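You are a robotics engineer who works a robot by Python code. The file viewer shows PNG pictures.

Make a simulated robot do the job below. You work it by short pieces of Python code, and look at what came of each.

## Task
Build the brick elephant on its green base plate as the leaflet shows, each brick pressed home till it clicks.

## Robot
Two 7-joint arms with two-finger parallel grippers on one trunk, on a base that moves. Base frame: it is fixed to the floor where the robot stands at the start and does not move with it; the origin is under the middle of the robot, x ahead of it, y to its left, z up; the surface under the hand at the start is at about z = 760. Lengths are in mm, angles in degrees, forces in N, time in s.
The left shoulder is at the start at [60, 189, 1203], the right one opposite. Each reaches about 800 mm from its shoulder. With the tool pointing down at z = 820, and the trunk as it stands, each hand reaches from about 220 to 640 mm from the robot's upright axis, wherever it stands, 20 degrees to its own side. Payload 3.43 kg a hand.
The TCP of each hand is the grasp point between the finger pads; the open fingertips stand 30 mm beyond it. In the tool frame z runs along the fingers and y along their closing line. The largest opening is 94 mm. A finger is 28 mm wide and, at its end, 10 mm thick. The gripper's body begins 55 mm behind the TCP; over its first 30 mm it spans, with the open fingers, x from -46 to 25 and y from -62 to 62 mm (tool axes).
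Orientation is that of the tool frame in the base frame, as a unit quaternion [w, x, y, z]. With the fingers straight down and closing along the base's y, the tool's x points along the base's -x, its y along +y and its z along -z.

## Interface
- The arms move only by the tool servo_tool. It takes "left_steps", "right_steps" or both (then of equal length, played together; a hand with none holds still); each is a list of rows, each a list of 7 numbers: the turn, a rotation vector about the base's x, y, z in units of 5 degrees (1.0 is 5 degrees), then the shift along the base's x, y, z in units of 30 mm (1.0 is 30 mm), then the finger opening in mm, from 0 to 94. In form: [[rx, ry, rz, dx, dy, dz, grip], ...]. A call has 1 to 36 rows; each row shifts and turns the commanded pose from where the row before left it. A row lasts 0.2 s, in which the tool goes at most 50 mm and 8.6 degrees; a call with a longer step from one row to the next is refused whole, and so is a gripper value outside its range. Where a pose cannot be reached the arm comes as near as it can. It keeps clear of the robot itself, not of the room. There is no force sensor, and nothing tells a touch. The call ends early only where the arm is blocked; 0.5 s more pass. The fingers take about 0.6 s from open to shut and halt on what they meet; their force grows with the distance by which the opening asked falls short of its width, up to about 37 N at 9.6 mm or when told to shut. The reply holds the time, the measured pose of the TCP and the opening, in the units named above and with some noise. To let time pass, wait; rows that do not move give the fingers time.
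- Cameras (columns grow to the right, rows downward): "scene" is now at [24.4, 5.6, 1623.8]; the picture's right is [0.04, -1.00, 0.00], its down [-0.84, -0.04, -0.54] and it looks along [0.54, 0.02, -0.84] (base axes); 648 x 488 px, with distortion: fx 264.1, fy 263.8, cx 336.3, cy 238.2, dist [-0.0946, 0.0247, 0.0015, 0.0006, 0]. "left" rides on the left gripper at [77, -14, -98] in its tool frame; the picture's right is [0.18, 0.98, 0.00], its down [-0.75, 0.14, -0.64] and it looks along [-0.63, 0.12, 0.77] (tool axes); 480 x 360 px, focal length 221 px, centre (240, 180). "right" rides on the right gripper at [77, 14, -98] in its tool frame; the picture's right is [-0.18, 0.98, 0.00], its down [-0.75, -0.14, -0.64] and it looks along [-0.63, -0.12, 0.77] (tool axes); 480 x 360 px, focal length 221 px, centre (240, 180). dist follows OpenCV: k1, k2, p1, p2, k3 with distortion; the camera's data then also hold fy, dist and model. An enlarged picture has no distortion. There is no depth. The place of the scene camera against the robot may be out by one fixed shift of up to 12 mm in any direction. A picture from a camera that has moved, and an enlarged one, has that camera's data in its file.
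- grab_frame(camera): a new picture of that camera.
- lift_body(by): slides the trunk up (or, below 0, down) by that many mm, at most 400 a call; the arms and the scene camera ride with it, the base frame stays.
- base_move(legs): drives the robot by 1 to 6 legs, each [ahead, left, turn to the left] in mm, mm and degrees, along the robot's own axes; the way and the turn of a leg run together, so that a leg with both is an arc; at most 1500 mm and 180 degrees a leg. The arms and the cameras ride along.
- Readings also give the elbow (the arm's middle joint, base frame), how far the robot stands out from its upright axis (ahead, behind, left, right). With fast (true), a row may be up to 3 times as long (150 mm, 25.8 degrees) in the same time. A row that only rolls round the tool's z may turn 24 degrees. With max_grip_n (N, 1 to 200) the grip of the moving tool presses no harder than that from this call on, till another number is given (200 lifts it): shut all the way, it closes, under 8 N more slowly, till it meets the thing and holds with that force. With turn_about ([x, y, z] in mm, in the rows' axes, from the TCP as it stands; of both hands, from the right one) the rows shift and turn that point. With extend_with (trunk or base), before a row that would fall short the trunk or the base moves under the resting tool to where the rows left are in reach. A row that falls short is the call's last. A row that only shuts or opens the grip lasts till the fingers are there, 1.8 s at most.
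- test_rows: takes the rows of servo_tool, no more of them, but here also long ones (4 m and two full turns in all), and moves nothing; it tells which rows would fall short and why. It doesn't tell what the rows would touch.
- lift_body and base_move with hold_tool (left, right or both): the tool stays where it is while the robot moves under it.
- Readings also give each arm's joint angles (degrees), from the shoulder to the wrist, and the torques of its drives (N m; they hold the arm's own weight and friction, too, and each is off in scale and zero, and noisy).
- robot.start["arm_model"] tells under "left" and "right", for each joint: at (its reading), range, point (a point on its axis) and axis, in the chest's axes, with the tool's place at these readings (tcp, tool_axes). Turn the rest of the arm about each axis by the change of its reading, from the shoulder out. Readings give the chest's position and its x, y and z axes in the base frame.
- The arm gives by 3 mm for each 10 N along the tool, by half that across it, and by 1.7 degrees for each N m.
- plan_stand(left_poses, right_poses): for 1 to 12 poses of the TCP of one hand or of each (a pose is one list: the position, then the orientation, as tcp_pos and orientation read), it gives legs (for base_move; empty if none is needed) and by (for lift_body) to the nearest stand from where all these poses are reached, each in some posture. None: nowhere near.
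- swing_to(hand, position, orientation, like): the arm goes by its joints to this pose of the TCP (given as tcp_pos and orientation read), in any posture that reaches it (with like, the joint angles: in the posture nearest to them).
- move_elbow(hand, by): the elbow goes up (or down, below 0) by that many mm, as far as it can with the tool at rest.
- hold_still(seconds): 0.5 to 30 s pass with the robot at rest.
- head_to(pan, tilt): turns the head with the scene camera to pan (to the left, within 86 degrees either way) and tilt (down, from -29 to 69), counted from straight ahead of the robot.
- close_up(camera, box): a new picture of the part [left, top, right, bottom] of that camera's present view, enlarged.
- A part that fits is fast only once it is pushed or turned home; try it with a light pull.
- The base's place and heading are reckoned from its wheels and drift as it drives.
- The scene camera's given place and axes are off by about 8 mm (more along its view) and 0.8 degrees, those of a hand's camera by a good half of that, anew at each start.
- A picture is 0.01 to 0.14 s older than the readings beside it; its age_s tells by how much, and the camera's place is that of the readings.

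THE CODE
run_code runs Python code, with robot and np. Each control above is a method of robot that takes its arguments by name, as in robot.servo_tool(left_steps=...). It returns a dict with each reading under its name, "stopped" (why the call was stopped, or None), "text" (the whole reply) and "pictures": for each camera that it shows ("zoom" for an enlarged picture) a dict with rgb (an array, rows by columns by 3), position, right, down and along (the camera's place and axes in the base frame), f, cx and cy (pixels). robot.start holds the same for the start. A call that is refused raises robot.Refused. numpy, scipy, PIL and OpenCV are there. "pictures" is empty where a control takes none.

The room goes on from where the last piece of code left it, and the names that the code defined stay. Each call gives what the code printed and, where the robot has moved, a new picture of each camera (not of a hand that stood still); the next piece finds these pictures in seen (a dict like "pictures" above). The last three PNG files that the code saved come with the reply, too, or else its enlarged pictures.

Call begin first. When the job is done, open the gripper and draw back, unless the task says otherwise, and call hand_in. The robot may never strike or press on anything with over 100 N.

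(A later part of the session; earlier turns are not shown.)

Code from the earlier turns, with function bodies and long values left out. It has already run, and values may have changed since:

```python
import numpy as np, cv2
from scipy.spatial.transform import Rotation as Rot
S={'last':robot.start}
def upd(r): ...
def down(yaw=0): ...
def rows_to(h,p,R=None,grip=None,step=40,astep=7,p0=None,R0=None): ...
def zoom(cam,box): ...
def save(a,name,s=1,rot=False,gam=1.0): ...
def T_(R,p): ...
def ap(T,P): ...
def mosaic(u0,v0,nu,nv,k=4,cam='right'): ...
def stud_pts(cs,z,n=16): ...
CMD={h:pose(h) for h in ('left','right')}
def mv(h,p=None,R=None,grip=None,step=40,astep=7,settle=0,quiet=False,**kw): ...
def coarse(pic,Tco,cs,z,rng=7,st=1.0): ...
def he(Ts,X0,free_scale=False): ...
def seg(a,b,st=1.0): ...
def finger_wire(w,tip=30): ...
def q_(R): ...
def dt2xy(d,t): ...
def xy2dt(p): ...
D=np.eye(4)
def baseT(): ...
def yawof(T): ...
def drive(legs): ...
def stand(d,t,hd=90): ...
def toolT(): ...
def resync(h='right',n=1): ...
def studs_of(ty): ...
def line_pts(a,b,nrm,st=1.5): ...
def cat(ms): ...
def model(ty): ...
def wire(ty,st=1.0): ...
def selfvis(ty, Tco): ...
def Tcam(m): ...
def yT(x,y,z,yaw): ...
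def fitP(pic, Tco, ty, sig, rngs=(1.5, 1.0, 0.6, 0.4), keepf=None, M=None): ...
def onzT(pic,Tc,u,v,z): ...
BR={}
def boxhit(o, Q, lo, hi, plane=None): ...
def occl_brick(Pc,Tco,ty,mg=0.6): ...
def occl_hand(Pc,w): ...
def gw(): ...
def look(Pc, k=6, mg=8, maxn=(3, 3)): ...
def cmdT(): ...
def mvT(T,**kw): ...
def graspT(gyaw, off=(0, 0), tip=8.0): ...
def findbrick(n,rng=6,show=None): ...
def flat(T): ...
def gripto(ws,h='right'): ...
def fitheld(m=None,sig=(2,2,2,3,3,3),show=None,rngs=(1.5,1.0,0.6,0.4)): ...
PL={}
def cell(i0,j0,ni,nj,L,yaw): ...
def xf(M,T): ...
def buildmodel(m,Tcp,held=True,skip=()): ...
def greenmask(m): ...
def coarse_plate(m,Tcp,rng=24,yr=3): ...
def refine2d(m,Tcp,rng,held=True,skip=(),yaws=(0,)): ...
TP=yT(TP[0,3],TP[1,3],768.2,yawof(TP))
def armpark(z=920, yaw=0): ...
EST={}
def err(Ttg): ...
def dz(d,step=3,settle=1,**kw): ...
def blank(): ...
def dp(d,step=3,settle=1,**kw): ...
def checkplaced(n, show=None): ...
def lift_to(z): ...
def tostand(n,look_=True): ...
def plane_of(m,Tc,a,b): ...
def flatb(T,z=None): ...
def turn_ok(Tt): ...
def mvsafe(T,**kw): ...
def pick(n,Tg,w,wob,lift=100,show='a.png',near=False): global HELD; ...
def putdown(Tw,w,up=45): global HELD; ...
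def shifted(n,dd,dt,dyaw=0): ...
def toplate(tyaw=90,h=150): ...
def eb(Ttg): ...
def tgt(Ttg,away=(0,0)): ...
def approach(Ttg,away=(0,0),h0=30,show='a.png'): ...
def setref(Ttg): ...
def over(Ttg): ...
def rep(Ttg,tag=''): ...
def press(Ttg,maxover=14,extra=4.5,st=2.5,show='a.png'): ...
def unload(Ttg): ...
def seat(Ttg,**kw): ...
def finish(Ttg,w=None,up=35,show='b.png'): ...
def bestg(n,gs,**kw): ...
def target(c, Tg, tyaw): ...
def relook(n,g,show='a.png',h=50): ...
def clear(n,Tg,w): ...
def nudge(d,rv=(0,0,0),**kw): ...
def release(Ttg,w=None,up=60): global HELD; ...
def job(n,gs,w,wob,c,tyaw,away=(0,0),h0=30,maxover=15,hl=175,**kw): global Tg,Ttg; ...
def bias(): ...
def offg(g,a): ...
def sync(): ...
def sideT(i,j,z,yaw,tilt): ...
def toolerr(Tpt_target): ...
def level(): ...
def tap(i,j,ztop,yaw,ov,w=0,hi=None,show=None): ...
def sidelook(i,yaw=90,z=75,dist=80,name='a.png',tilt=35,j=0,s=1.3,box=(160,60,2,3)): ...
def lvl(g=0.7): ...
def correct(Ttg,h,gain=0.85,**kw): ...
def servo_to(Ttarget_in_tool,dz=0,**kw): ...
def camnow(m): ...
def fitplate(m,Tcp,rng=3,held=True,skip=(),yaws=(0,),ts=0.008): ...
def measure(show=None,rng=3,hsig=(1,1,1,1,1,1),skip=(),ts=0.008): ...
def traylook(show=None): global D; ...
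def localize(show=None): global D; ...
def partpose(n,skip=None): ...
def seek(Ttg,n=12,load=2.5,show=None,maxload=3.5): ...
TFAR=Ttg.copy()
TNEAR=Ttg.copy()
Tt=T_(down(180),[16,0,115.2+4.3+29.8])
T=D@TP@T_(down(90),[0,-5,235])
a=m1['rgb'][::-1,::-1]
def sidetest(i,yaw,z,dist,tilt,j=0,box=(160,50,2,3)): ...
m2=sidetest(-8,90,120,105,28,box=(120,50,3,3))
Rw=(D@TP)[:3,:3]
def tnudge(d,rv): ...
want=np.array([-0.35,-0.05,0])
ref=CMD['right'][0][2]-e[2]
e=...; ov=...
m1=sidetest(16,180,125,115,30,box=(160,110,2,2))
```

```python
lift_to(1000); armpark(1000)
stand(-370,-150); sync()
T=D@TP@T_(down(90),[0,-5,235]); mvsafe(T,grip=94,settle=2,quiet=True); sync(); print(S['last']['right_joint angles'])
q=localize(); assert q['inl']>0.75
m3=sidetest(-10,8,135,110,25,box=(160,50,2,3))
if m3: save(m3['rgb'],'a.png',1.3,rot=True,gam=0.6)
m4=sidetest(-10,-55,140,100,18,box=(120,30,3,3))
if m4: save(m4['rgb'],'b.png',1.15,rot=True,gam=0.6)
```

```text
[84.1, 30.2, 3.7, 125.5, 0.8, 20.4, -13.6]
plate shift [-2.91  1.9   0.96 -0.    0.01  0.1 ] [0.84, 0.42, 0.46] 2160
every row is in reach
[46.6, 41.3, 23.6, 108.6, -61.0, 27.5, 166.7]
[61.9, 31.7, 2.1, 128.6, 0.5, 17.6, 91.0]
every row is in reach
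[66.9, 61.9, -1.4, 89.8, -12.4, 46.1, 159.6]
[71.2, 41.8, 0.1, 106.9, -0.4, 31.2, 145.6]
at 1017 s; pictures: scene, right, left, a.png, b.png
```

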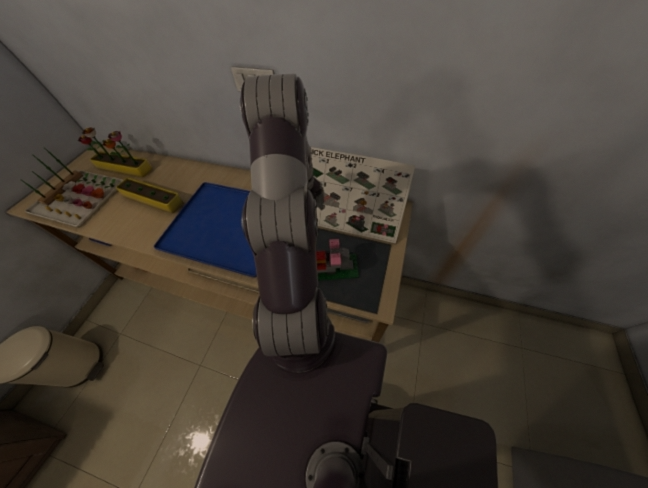

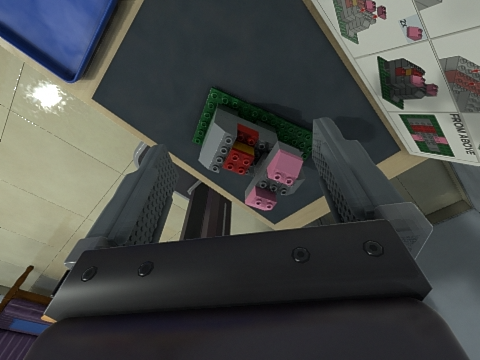

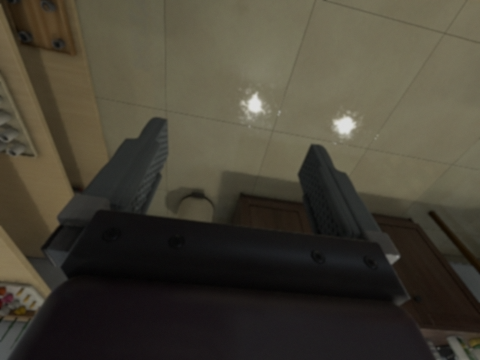

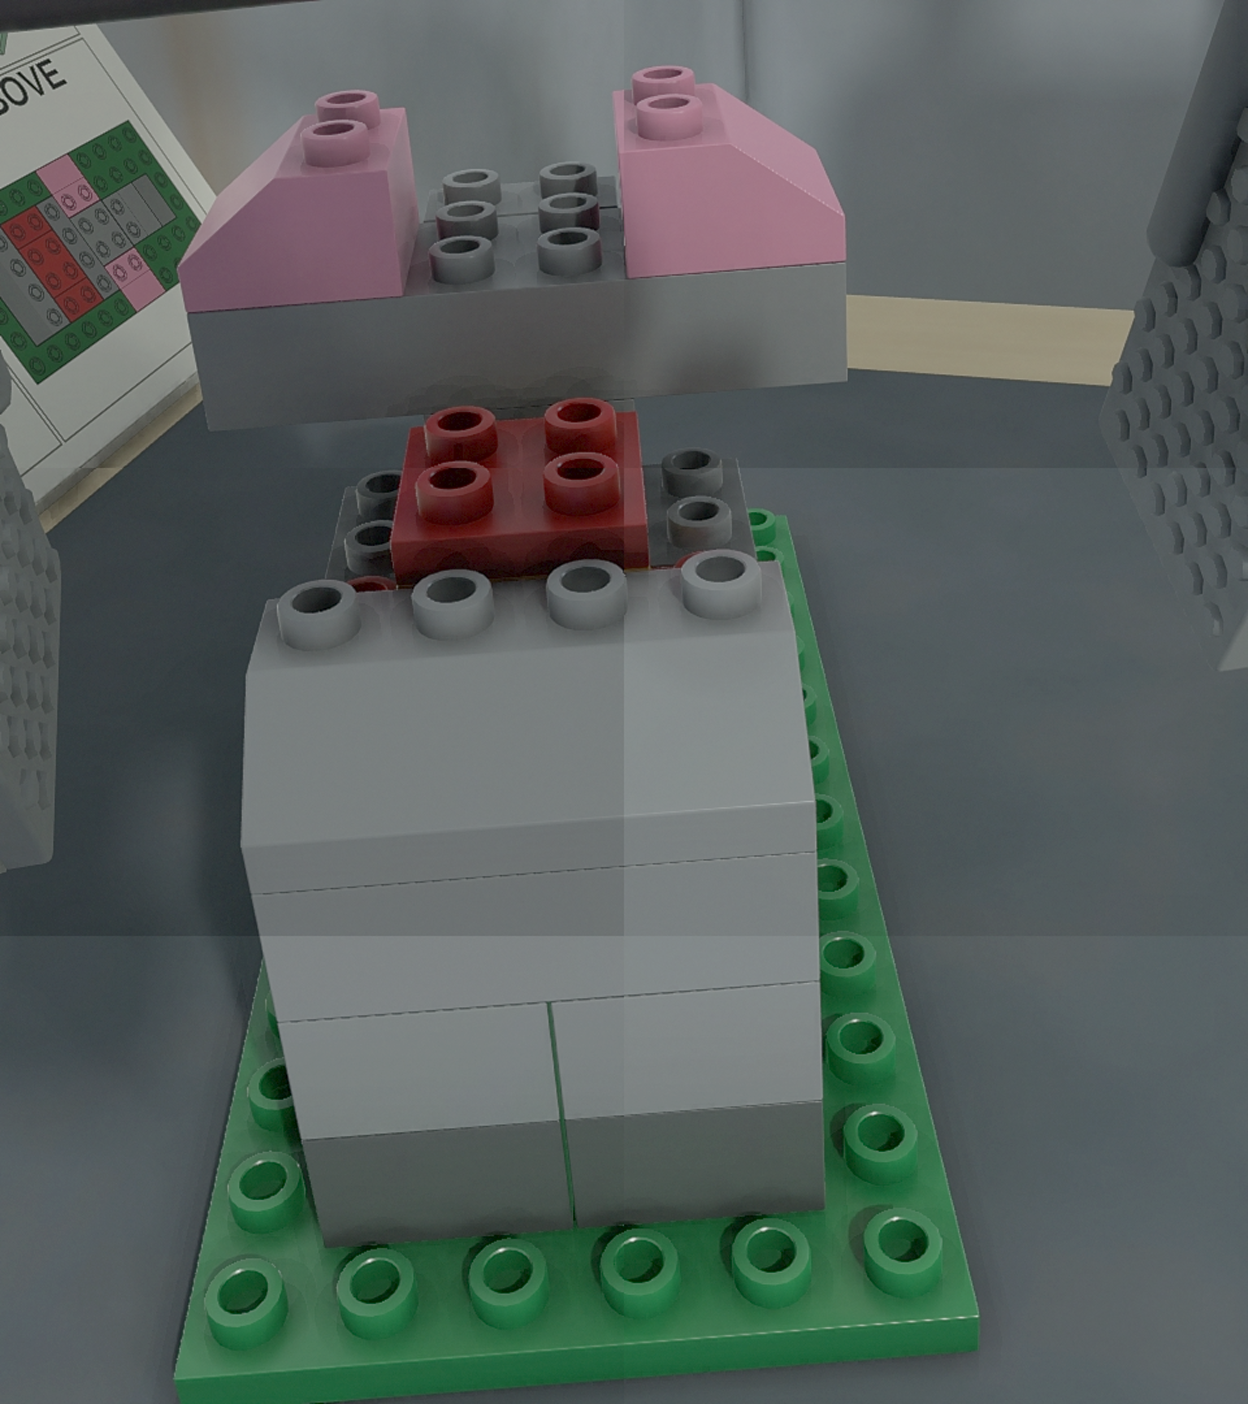

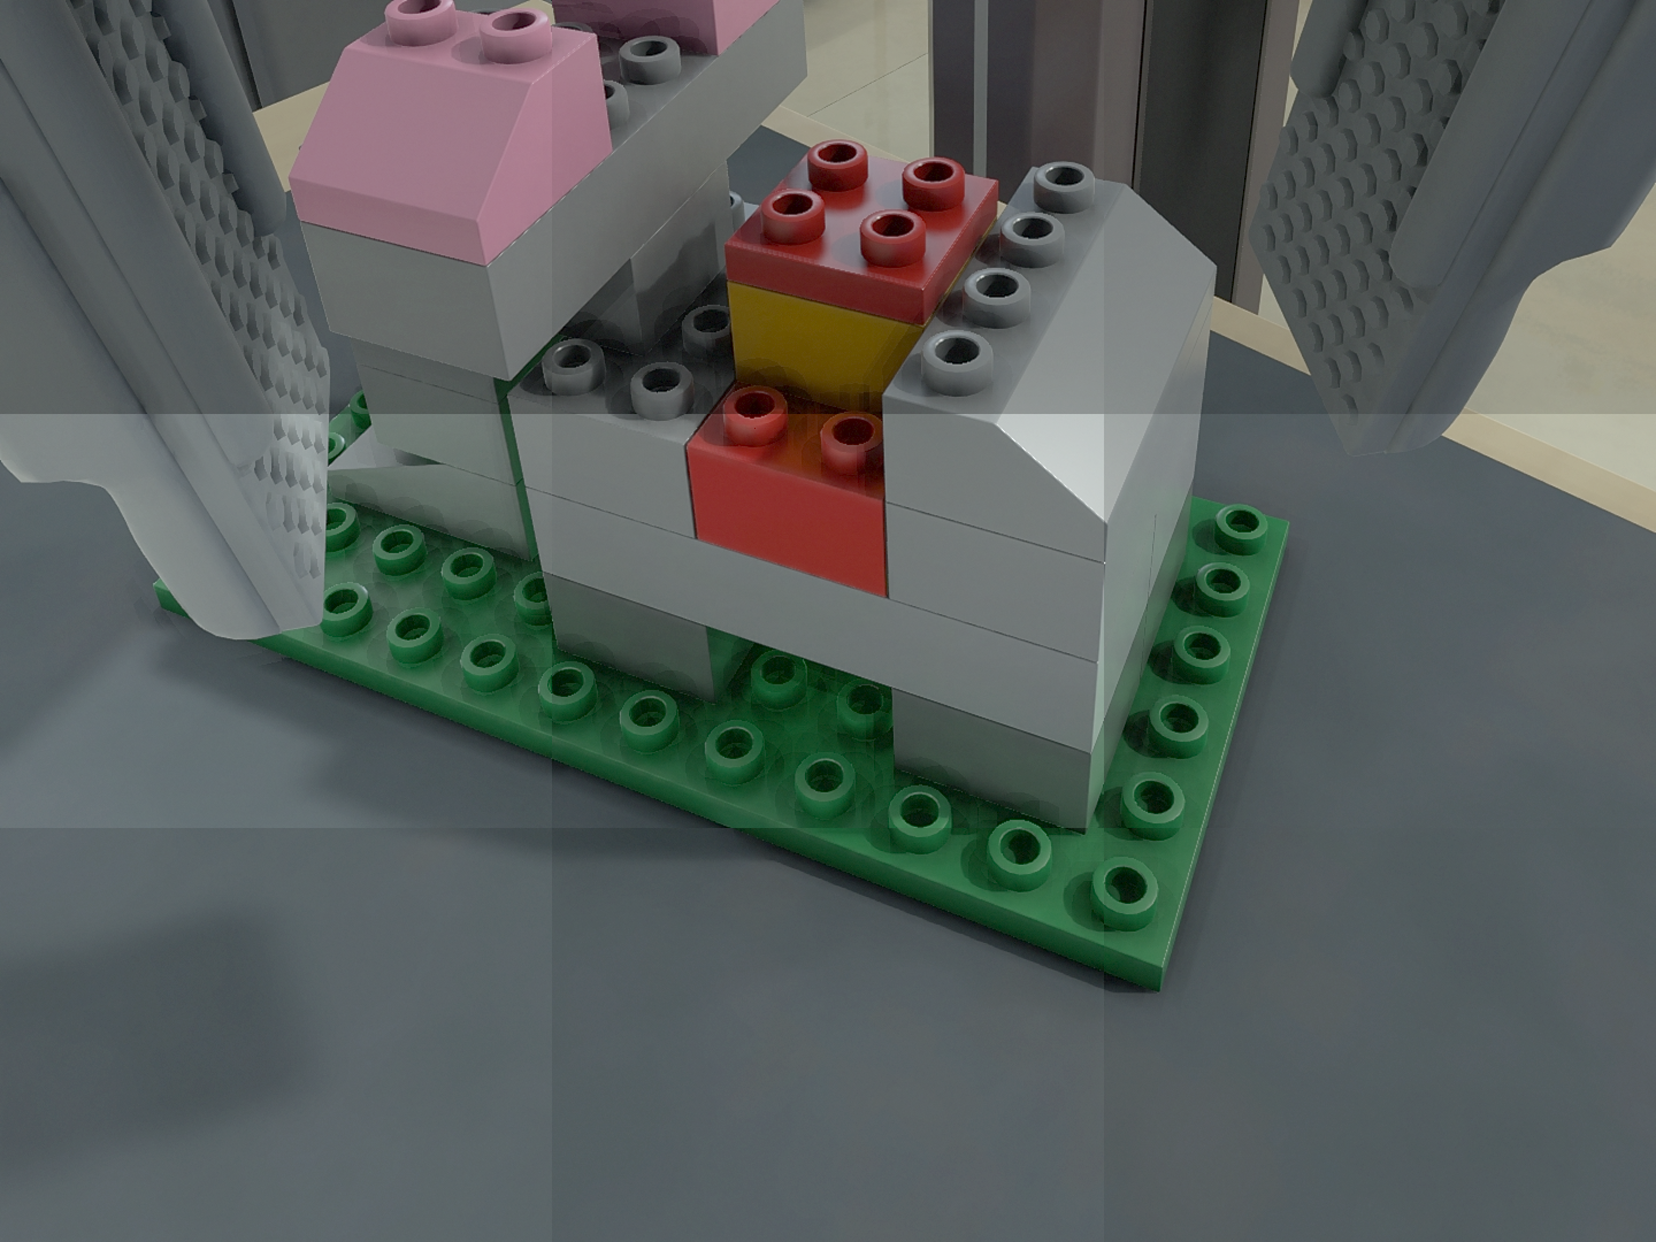

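```python
a=m4['rgb'][::-1,::-1]; b=m2['rgb'][::-1,::-1]
save(np.vstack([a[120:380,500:920],b[220:480,390:810]]),'a.png',2.6,gam=0.6)
```

```text
at 1017 s; pictures: a.png
```

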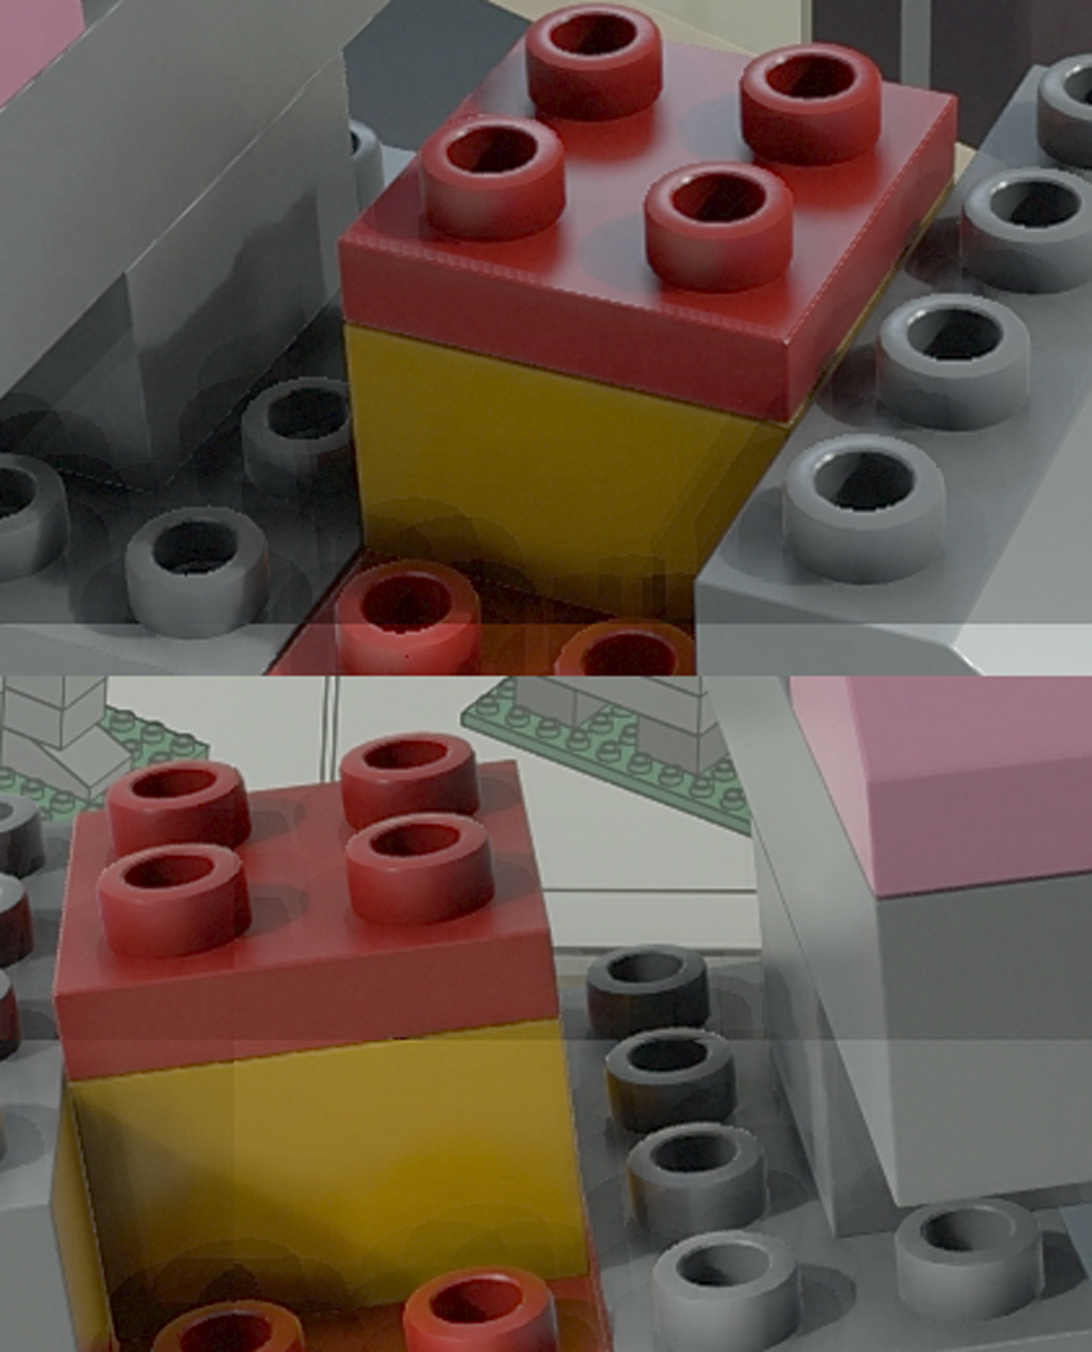

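```python
mvsafe(sideT(0,35,240,90,0),grip=94,settle=2,quiet=True)
m=mosaic(120,0,2,2,4); save(m['rgb'],'a.png',1.3,rot=True,gam=0.6)
lift_to(1030); B=baseT(); mv('right',ap(B,[340,-270,1040]),down(yawof(B)-30),grip=94)
r=stand(-450,-150); print(r['stopped'],r['right_gripper_width'],r['left_gripper_width'])
upd(robot.hold_still(seconds=2))
z=zoom('scene',[150,130,430,340]); save(z['rgb'],'b.png',1.4,gam=0.6)
print({k:b['where'] for k,b in BR.items()})
```

```text
None 93.4 94.2
{'g22a': 'built', 's32': 'built', 's24': 'built', 'g26a': 'built', 'k2': 'built', 'g24a': 'built', 's22': 'built', 'k1': 'built', 'rp': 'built', 'p2': 'built', 'g26c': 'built', 'g26b': 'built', 'o': 'built', 'g24b': 'built', 'g24c': 'built', 'p1': 'built', 'r24': 'built', 'k3': 'built', 'g22b': 'built', 'k4': 'built'}
at 1029 s; pictures: scene, right, left, a.png, b.png
```

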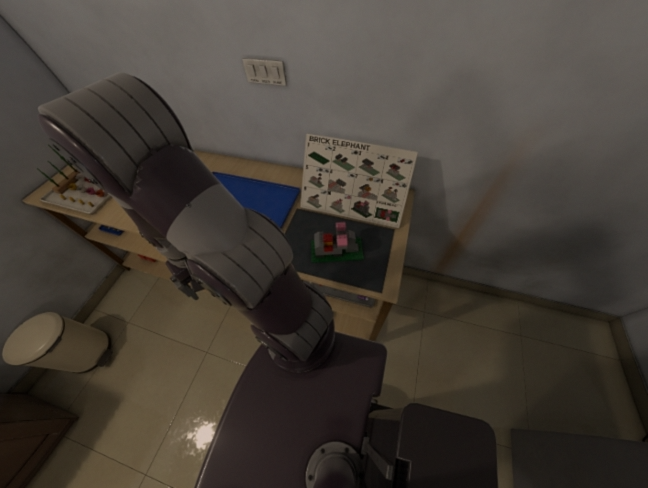

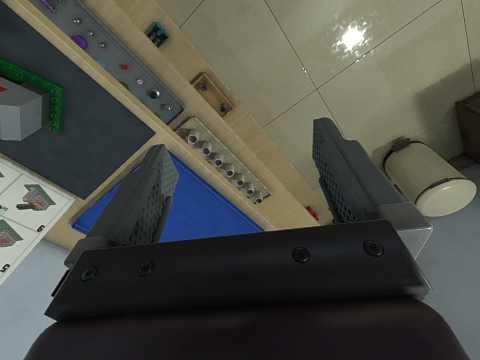

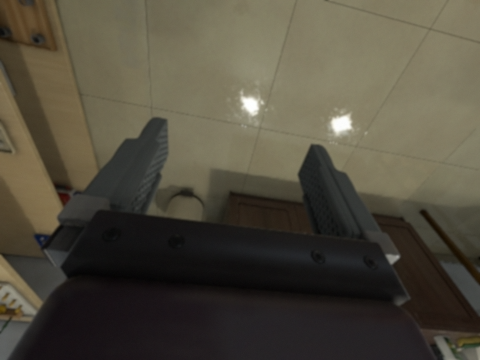

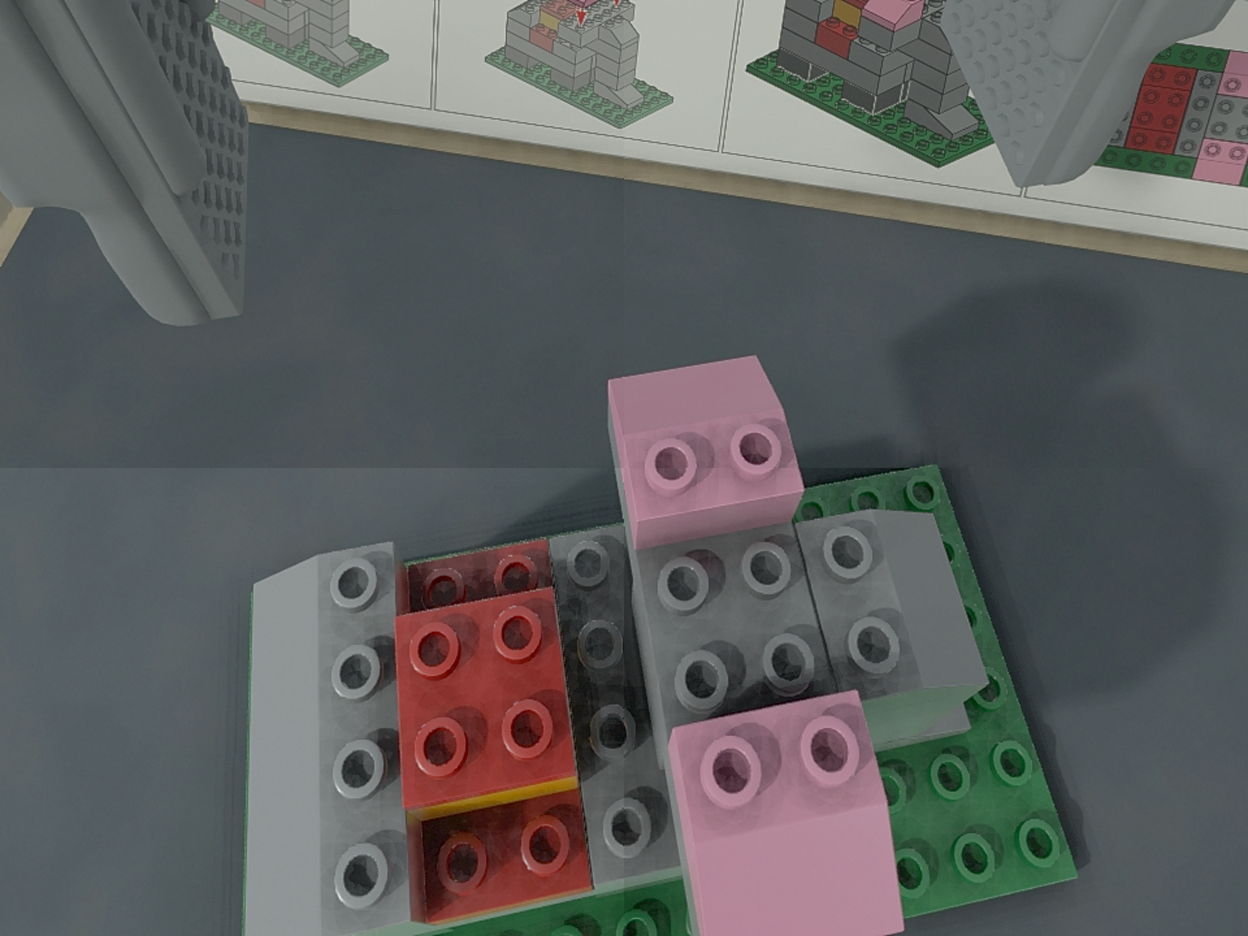

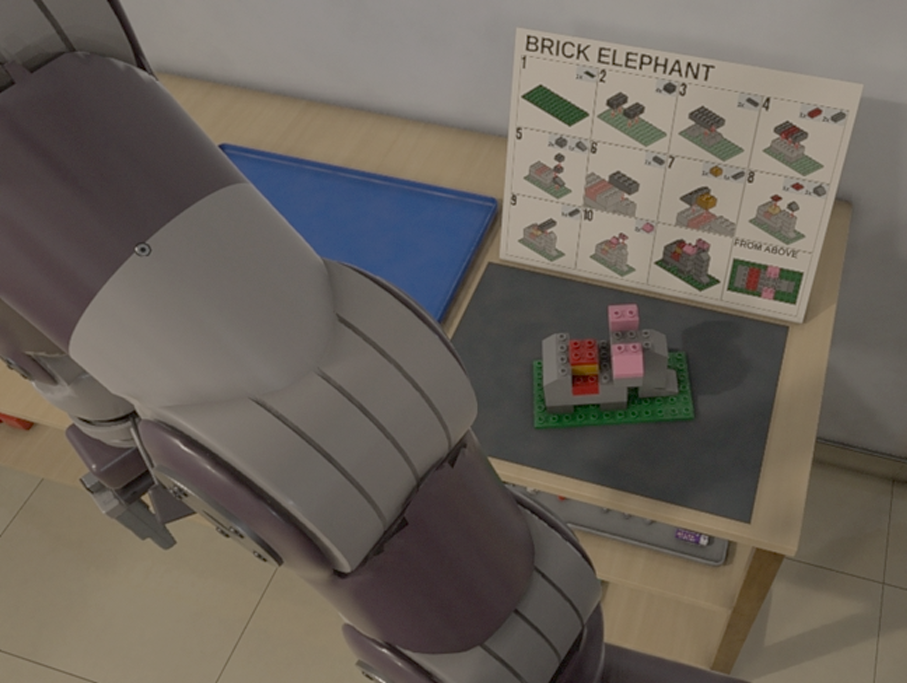

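Request:
hand_in()

```text
Handed in.
```

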